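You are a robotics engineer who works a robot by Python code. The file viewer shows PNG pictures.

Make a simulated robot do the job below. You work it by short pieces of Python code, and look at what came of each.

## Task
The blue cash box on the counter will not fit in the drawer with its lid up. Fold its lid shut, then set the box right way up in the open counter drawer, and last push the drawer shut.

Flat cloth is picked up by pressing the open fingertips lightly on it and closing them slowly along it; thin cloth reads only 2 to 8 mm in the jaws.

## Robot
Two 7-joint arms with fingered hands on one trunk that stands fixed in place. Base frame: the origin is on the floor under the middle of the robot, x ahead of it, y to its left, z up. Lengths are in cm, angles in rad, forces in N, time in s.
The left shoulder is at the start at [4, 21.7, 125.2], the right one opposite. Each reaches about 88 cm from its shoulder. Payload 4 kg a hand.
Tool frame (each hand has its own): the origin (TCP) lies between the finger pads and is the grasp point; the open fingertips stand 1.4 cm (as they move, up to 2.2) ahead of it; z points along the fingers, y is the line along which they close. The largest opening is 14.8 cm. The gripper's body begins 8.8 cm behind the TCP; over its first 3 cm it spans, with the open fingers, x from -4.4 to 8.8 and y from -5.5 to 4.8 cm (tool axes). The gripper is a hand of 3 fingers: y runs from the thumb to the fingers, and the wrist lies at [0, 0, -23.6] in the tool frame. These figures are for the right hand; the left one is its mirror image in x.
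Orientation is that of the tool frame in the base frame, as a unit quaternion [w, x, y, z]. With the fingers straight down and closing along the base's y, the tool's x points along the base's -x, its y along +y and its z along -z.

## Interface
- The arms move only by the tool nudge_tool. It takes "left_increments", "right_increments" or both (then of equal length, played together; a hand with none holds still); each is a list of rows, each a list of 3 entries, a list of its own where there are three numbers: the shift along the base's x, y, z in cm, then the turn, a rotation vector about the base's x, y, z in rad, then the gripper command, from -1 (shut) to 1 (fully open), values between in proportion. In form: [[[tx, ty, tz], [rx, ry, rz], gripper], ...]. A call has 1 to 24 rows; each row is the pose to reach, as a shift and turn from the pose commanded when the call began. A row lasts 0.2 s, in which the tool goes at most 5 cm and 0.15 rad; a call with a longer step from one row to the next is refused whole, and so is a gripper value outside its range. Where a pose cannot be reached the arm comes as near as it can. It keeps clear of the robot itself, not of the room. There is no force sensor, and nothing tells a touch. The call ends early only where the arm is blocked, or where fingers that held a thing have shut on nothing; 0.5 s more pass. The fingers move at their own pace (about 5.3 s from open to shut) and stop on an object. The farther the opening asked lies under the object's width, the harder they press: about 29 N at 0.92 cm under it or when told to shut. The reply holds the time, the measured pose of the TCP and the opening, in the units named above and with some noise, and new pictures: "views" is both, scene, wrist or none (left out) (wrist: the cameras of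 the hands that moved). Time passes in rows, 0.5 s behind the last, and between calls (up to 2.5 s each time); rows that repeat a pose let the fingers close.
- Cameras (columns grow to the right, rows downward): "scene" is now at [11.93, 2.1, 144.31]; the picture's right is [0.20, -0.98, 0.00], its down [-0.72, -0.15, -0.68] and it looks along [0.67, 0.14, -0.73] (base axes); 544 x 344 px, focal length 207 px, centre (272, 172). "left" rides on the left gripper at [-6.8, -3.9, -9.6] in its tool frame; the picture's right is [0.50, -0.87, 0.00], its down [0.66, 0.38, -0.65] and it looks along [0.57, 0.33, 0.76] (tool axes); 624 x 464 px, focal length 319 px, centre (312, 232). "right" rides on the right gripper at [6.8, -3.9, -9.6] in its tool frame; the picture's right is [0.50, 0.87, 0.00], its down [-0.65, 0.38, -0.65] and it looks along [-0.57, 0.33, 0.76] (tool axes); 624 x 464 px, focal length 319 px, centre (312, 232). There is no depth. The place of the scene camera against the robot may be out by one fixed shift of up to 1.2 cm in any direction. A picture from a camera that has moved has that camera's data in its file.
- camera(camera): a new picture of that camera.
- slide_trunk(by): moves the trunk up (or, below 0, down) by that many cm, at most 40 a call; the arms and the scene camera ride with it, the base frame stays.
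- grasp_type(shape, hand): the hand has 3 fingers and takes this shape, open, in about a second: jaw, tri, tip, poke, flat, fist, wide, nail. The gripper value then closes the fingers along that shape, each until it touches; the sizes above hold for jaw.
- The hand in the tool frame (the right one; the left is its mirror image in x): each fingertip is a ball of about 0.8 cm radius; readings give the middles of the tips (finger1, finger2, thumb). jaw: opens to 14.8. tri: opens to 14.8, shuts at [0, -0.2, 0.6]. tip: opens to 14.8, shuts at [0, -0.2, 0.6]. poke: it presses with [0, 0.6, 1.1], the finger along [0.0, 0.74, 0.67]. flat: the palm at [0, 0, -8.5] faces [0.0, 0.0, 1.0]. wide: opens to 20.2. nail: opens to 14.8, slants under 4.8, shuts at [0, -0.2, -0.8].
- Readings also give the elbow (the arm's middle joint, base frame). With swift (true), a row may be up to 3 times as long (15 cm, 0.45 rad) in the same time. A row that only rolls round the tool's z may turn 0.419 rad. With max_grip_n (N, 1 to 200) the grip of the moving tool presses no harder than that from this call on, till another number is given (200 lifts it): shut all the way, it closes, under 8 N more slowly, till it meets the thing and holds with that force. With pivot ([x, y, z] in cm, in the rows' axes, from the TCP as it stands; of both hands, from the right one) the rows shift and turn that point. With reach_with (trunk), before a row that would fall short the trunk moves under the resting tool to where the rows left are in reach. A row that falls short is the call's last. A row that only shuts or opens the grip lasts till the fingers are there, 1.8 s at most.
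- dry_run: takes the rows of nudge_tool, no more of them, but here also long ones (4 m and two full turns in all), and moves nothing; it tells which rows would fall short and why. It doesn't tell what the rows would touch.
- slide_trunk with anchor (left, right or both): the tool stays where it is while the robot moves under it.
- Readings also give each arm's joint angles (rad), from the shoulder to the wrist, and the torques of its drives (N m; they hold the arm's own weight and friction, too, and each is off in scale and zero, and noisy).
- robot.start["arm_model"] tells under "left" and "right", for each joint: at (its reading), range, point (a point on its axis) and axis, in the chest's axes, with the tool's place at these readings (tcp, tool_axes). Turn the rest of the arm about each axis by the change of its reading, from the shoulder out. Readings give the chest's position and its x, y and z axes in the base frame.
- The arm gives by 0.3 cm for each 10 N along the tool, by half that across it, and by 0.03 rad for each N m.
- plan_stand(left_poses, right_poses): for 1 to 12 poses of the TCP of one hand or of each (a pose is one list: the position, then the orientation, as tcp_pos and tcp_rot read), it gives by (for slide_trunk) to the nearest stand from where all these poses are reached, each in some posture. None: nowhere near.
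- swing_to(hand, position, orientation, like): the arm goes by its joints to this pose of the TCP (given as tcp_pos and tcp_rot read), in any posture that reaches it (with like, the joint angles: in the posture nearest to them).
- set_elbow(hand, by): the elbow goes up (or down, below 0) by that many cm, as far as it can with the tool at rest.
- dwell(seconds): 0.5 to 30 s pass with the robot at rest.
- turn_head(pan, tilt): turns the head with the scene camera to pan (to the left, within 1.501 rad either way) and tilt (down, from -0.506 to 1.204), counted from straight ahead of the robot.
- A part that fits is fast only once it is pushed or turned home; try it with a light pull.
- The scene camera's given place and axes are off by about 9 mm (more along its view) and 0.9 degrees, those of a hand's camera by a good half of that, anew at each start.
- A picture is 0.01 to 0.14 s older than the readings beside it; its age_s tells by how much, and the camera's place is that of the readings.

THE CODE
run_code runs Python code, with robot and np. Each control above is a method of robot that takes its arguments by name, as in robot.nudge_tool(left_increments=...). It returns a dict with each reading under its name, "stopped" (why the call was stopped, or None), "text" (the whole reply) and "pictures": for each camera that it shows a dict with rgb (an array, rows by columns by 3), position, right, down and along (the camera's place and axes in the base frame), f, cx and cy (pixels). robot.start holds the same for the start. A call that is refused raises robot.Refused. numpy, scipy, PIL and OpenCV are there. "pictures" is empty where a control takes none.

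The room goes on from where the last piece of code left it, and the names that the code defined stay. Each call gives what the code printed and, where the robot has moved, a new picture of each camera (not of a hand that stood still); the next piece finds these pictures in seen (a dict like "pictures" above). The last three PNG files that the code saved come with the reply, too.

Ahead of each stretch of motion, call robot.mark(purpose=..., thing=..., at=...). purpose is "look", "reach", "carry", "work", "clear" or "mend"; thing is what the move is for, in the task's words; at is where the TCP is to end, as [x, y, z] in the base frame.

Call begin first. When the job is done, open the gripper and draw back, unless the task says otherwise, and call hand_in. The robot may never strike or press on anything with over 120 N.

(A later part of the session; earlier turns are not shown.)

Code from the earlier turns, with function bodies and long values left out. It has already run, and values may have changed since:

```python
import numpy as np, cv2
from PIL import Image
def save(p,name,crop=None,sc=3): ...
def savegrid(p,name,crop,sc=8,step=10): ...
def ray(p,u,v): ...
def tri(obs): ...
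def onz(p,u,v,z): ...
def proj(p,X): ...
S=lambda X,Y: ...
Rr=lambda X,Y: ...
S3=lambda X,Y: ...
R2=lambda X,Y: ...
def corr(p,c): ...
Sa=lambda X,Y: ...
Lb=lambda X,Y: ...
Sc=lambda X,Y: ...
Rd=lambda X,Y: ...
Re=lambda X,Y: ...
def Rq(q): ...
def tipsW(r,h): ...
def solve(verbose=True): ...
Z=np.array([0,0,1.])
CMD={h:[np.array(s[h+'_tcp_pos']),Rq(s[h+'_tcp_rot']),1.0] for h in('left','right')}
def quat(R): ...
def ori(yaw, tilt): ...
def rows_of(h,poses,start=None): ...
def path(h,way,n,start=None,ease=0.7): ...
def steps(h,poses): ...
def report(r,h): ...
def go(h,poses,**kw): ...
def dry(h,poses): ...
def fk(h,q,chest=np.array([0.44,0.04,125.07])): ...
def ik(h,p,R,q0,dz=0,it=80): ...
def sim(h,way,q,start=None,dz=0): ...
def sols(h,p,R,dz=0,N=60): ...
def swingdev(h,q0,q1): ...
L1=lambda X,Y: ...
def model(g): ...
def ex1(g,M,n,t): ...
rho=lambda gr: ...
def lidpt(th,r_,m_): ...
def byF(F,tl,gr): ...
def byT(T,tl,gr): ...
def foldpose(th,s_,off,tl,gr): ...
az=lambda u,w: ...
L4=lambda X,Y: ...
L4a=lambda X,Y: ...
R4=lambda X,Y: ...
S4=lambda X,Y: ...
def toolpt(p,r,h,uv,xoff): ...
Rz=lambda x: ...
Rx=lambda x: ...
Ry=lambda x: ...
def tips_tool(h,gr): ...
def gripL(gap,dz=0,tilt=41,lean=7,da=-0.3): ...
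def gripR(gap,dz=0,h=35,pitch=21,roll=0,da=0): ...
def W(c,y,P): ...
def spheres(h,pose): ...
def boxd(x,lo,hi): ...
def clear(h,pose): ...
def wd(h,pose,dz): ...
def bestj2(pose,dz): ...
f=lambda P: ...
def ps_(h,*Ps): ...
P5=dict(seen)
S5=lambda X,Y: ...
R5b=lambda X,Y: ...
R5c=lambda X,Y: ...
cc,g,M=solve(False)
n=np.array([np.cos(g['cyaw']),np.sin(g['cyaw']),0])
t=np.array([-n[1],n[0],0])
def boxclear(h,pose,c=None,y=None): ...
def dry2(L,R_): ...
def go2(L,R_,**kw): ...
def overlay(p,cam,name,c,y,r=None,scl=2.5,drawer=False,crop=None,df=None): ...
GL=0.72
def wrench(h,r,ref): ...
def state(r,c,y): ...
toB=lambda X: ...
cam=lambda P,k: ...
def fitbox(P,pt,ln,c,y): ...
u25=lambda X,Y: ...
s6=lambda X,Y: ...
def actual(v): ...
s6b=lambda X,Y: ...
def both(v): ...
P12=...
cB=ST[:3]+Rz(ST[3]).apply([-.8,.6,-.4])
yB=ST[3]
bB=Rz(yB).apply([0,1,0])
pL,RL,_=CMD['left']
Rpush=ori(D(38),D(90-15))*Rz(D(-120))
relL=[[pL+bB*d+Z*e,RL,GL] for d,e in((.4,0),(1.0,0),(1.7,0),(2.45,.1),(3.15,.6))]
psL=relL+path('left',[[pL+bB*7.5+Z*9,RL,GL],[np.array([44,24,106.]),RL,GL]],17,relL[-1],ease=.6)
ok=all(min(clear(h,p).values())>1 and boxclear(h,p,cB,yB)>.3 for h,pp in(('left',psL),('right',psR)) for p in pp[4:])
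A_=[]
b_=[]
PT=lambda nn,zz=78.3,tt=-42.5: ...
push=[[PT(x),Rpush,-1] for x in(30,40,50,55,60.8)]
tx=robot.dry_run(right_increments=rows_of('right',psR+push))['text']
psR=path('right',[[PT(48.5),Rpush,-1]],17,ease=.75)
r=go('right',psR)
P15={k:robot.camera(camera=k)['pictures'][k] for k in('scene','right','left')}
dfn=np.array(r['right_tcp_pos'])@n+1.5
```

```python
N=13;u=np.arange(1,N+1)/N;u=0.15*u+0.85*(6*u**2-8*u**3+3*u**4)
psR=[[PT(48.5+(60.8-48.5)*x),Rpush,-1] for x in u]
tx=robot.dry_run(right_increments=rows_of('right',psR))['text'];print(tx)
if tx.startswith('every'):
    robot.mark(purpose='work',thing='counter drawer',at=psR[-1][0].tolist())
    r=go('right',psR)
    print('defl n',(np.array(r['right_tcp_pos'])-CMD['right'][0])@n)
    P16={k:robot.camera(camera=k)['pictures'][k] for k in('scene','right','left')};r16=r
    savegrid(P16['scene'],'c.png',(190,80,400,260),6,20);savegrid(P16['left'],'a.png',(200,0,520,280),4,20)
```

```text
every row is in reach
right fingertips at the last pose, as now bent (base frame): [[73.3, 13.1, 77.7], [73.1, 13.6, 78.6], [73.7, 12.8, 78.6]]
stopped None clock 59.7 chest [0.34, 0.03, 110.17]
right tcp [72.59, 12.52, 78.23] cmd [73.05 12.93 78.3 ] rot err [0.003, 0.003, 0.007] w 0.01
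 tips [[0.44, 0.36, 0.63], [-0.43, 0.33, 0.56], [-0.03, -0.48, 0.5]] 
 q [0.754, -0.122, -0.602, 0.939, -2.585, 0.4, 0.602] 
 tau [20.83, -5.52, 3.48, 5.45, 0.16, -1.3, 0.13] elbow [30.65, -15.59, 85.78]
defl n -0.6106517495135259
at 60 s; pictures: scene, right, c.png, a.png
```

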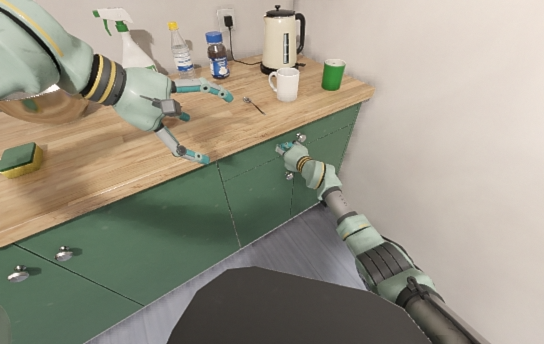

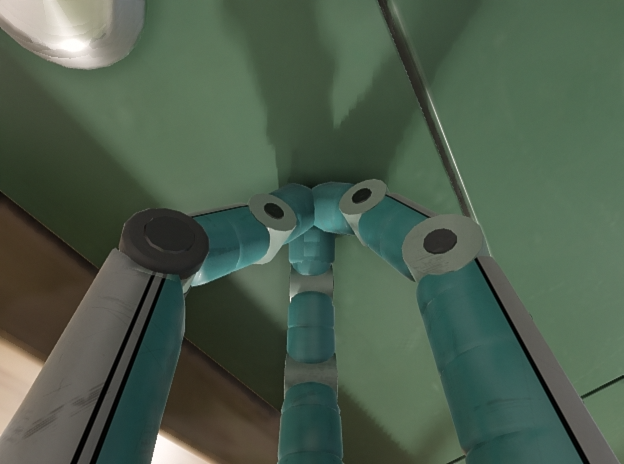

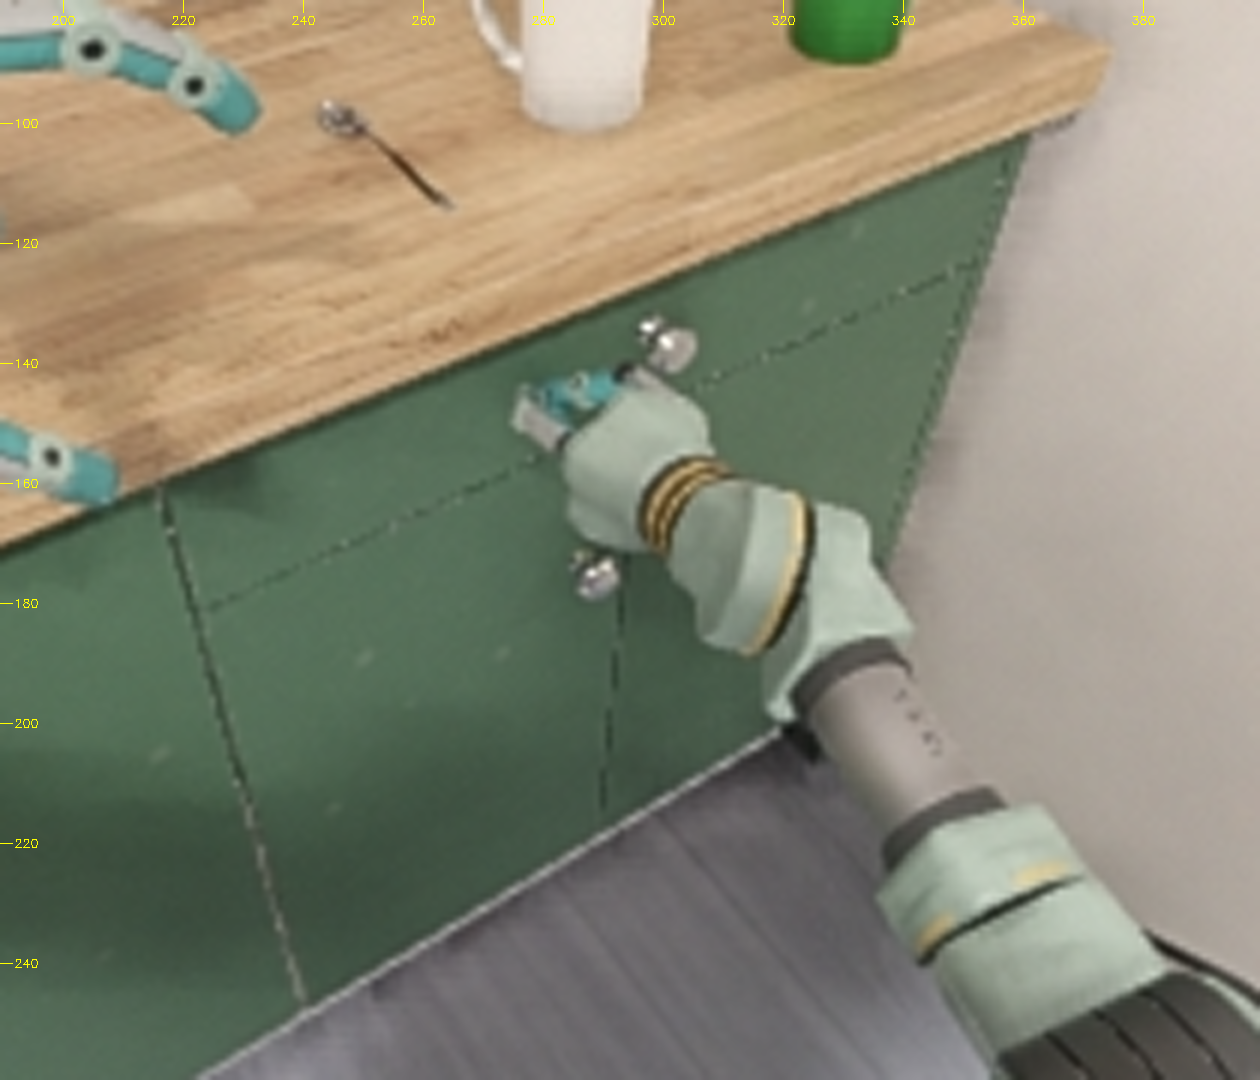

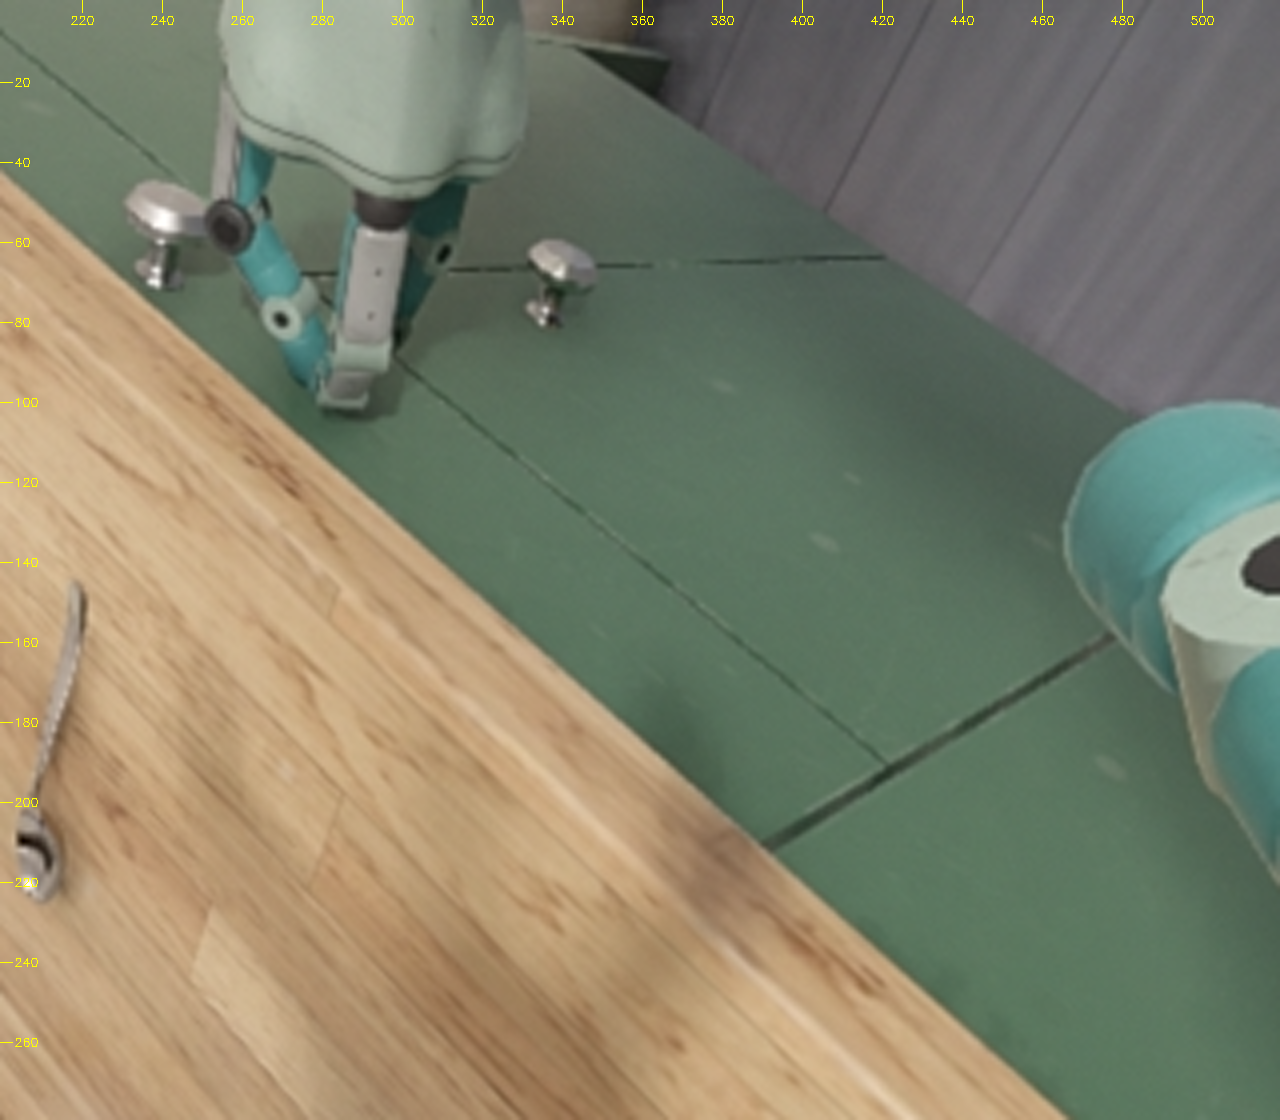

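```python
psR=path('right',[[PT(56.5),Rpush,-1],[PT(37,86,-44),Rpush,1]],22,ease=.4)
tx=robot.dry_run(right_increments=rows_of('right',psR))['text'];print(tx,min(clear('right',p)['counter'] for p in psR))
if tx.startswith('every'):
    robot.mark(purpose='clear',thing='counter drawer',at=psR[-1][0].tolist())
    r=go('right',psR)
    P17={k:robot.camera(camera=k)['pictures'][k] for k in('scene','left')}
    savegrid(P17['left'],'a.png',(200,0,520,280),4,20)
    Image.fromarray(cv2.resize(np.vstack([P5['scene']['rgb'],P17['scene']['rgb']]),None,fx=2,fy=2,interpolation=cv2.INTER_CUBIC)).save('c.png')
```

```text
every row is in reach
right fingertips at the last pose, as now bent (base frame): [[57.5, -4.8, 85.4], [57.3, -4.3, 86.3], [57.9, -5.0, 86.2]] 2.9
stopped None clock 64.8 chest [0.35, 0.08, 110.08]
right tcp [57.19, -4.97, 86.03] cmd [57.27 -4.96 86.  ] rot err [0.003, 0.003, 0.007] w 14.77
 tips [[7.16, 4.09, 0.57], [-7.18, 4.11, 0.62], [-0.05, -8.29, 0.55]] 
 q [0.372, 0.363, -0.449, 2.046, -2.843, 0.998, 0.796] 
 tau [11.88, 3.32, 4.76, 4.66, 0.18, -0.68, 0.22] elbow [18.95, -33.02, 78.92]
at 65 s; pictures: scene, right, a.png, c.png
```

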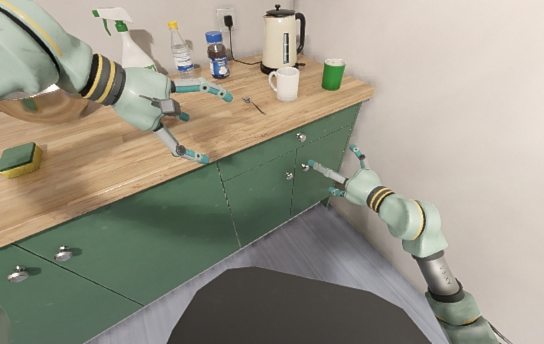

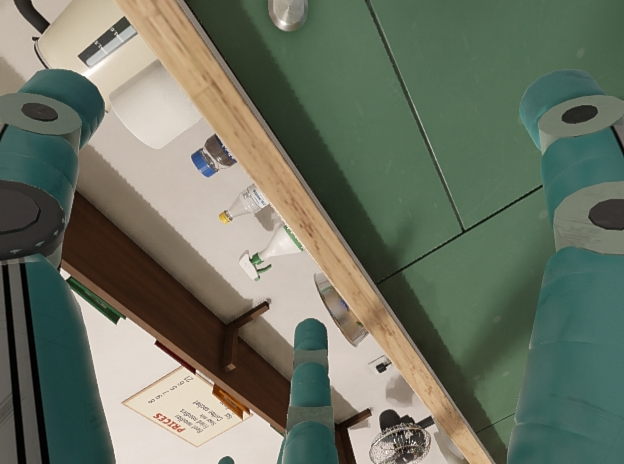

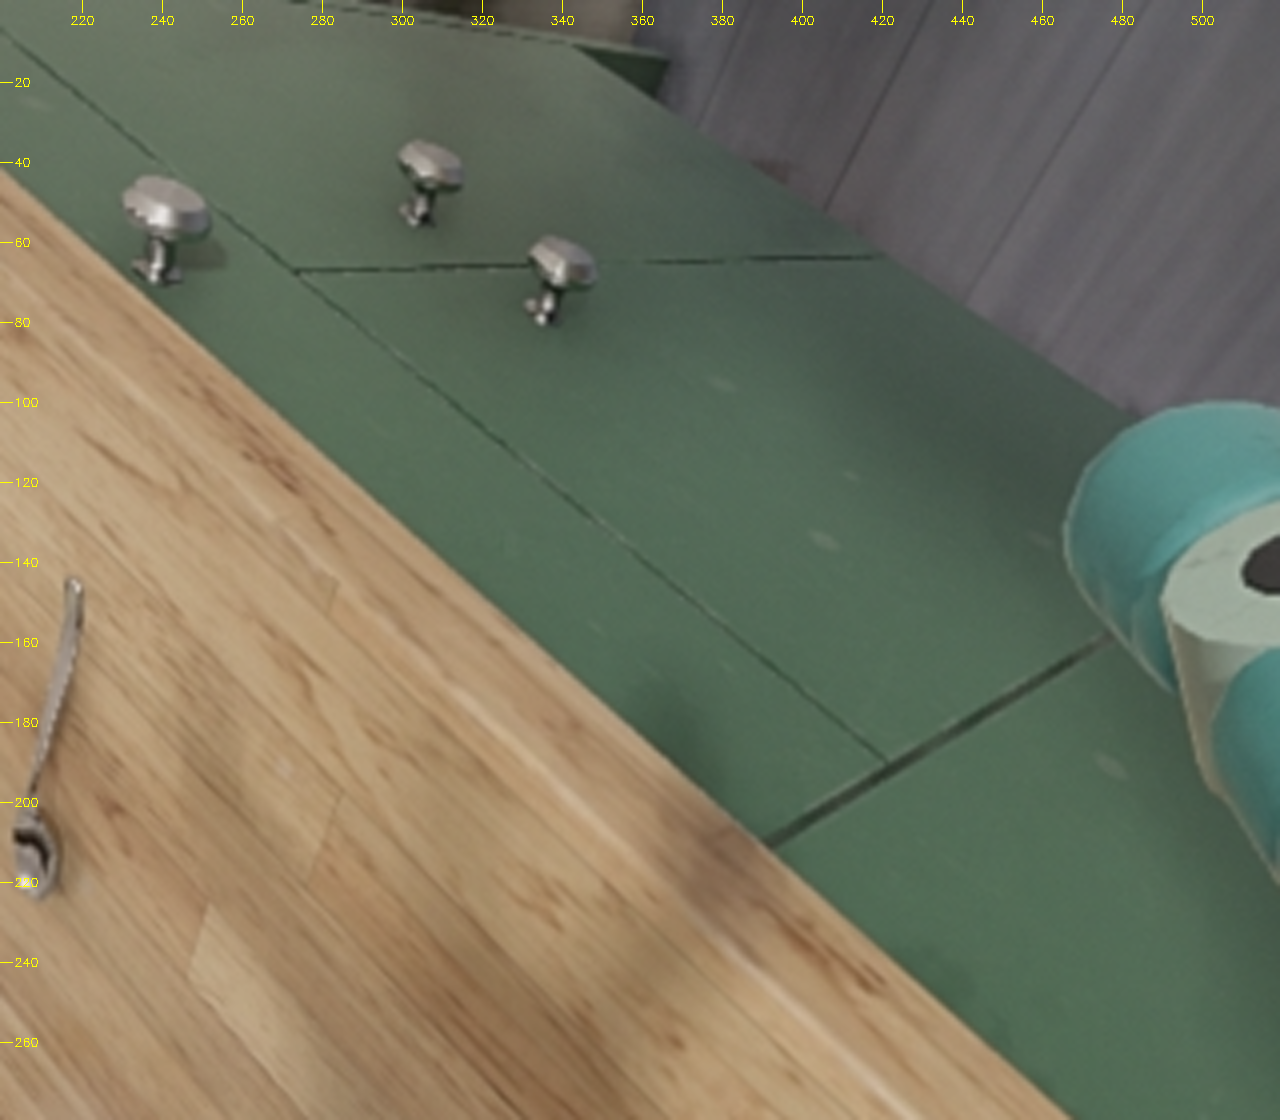

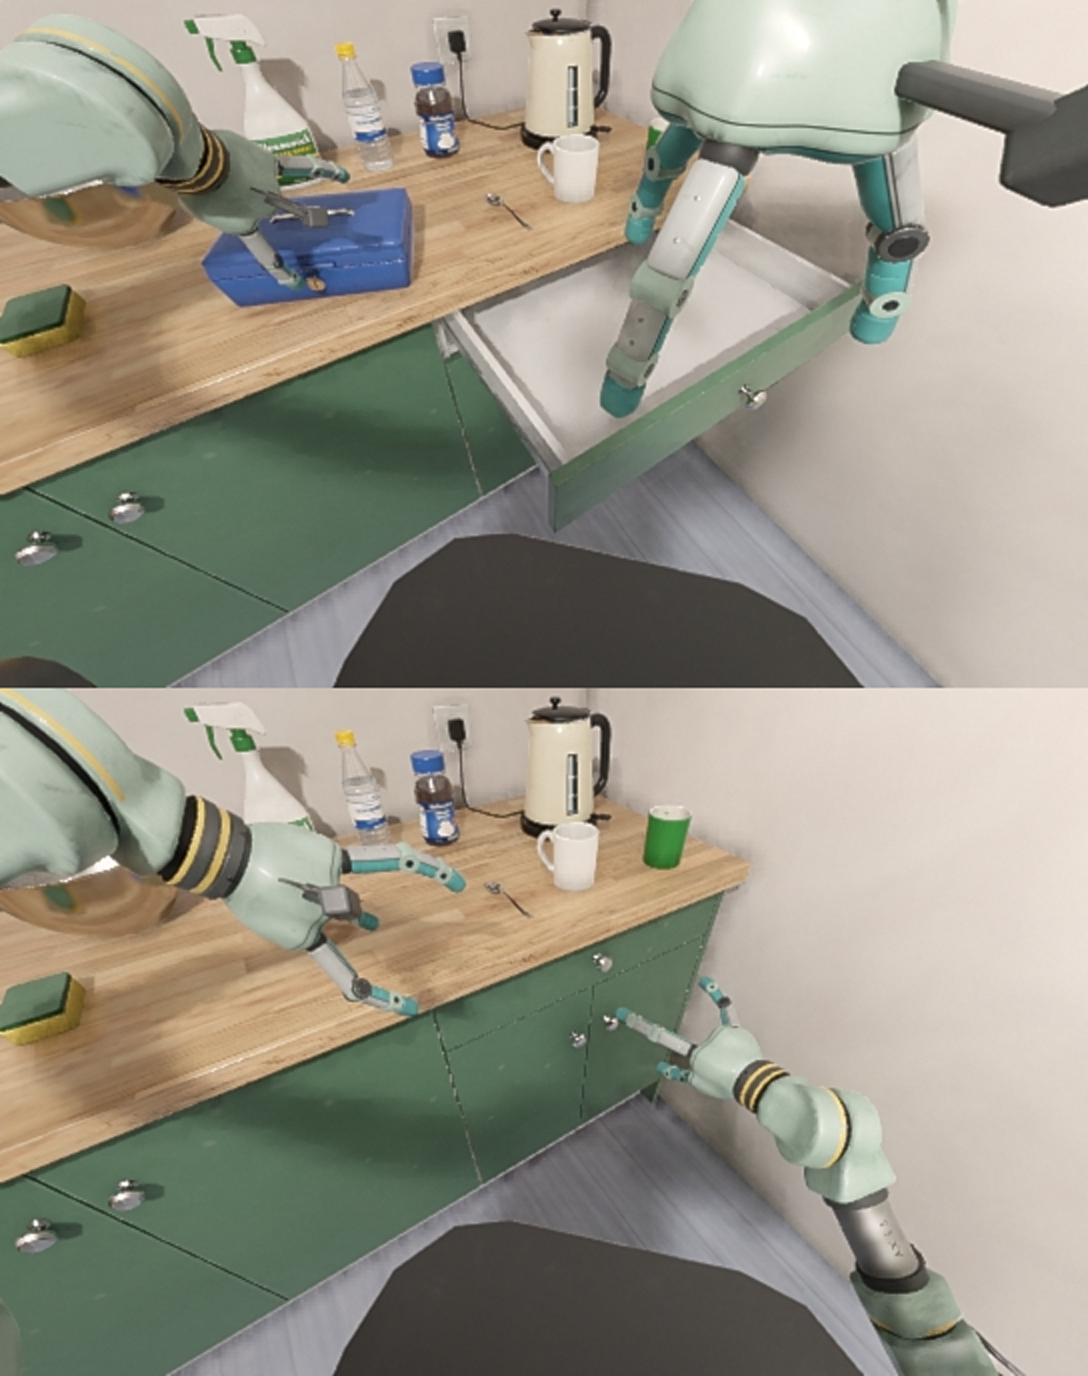

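Request:
hand_in()

```text
Handed in.
```

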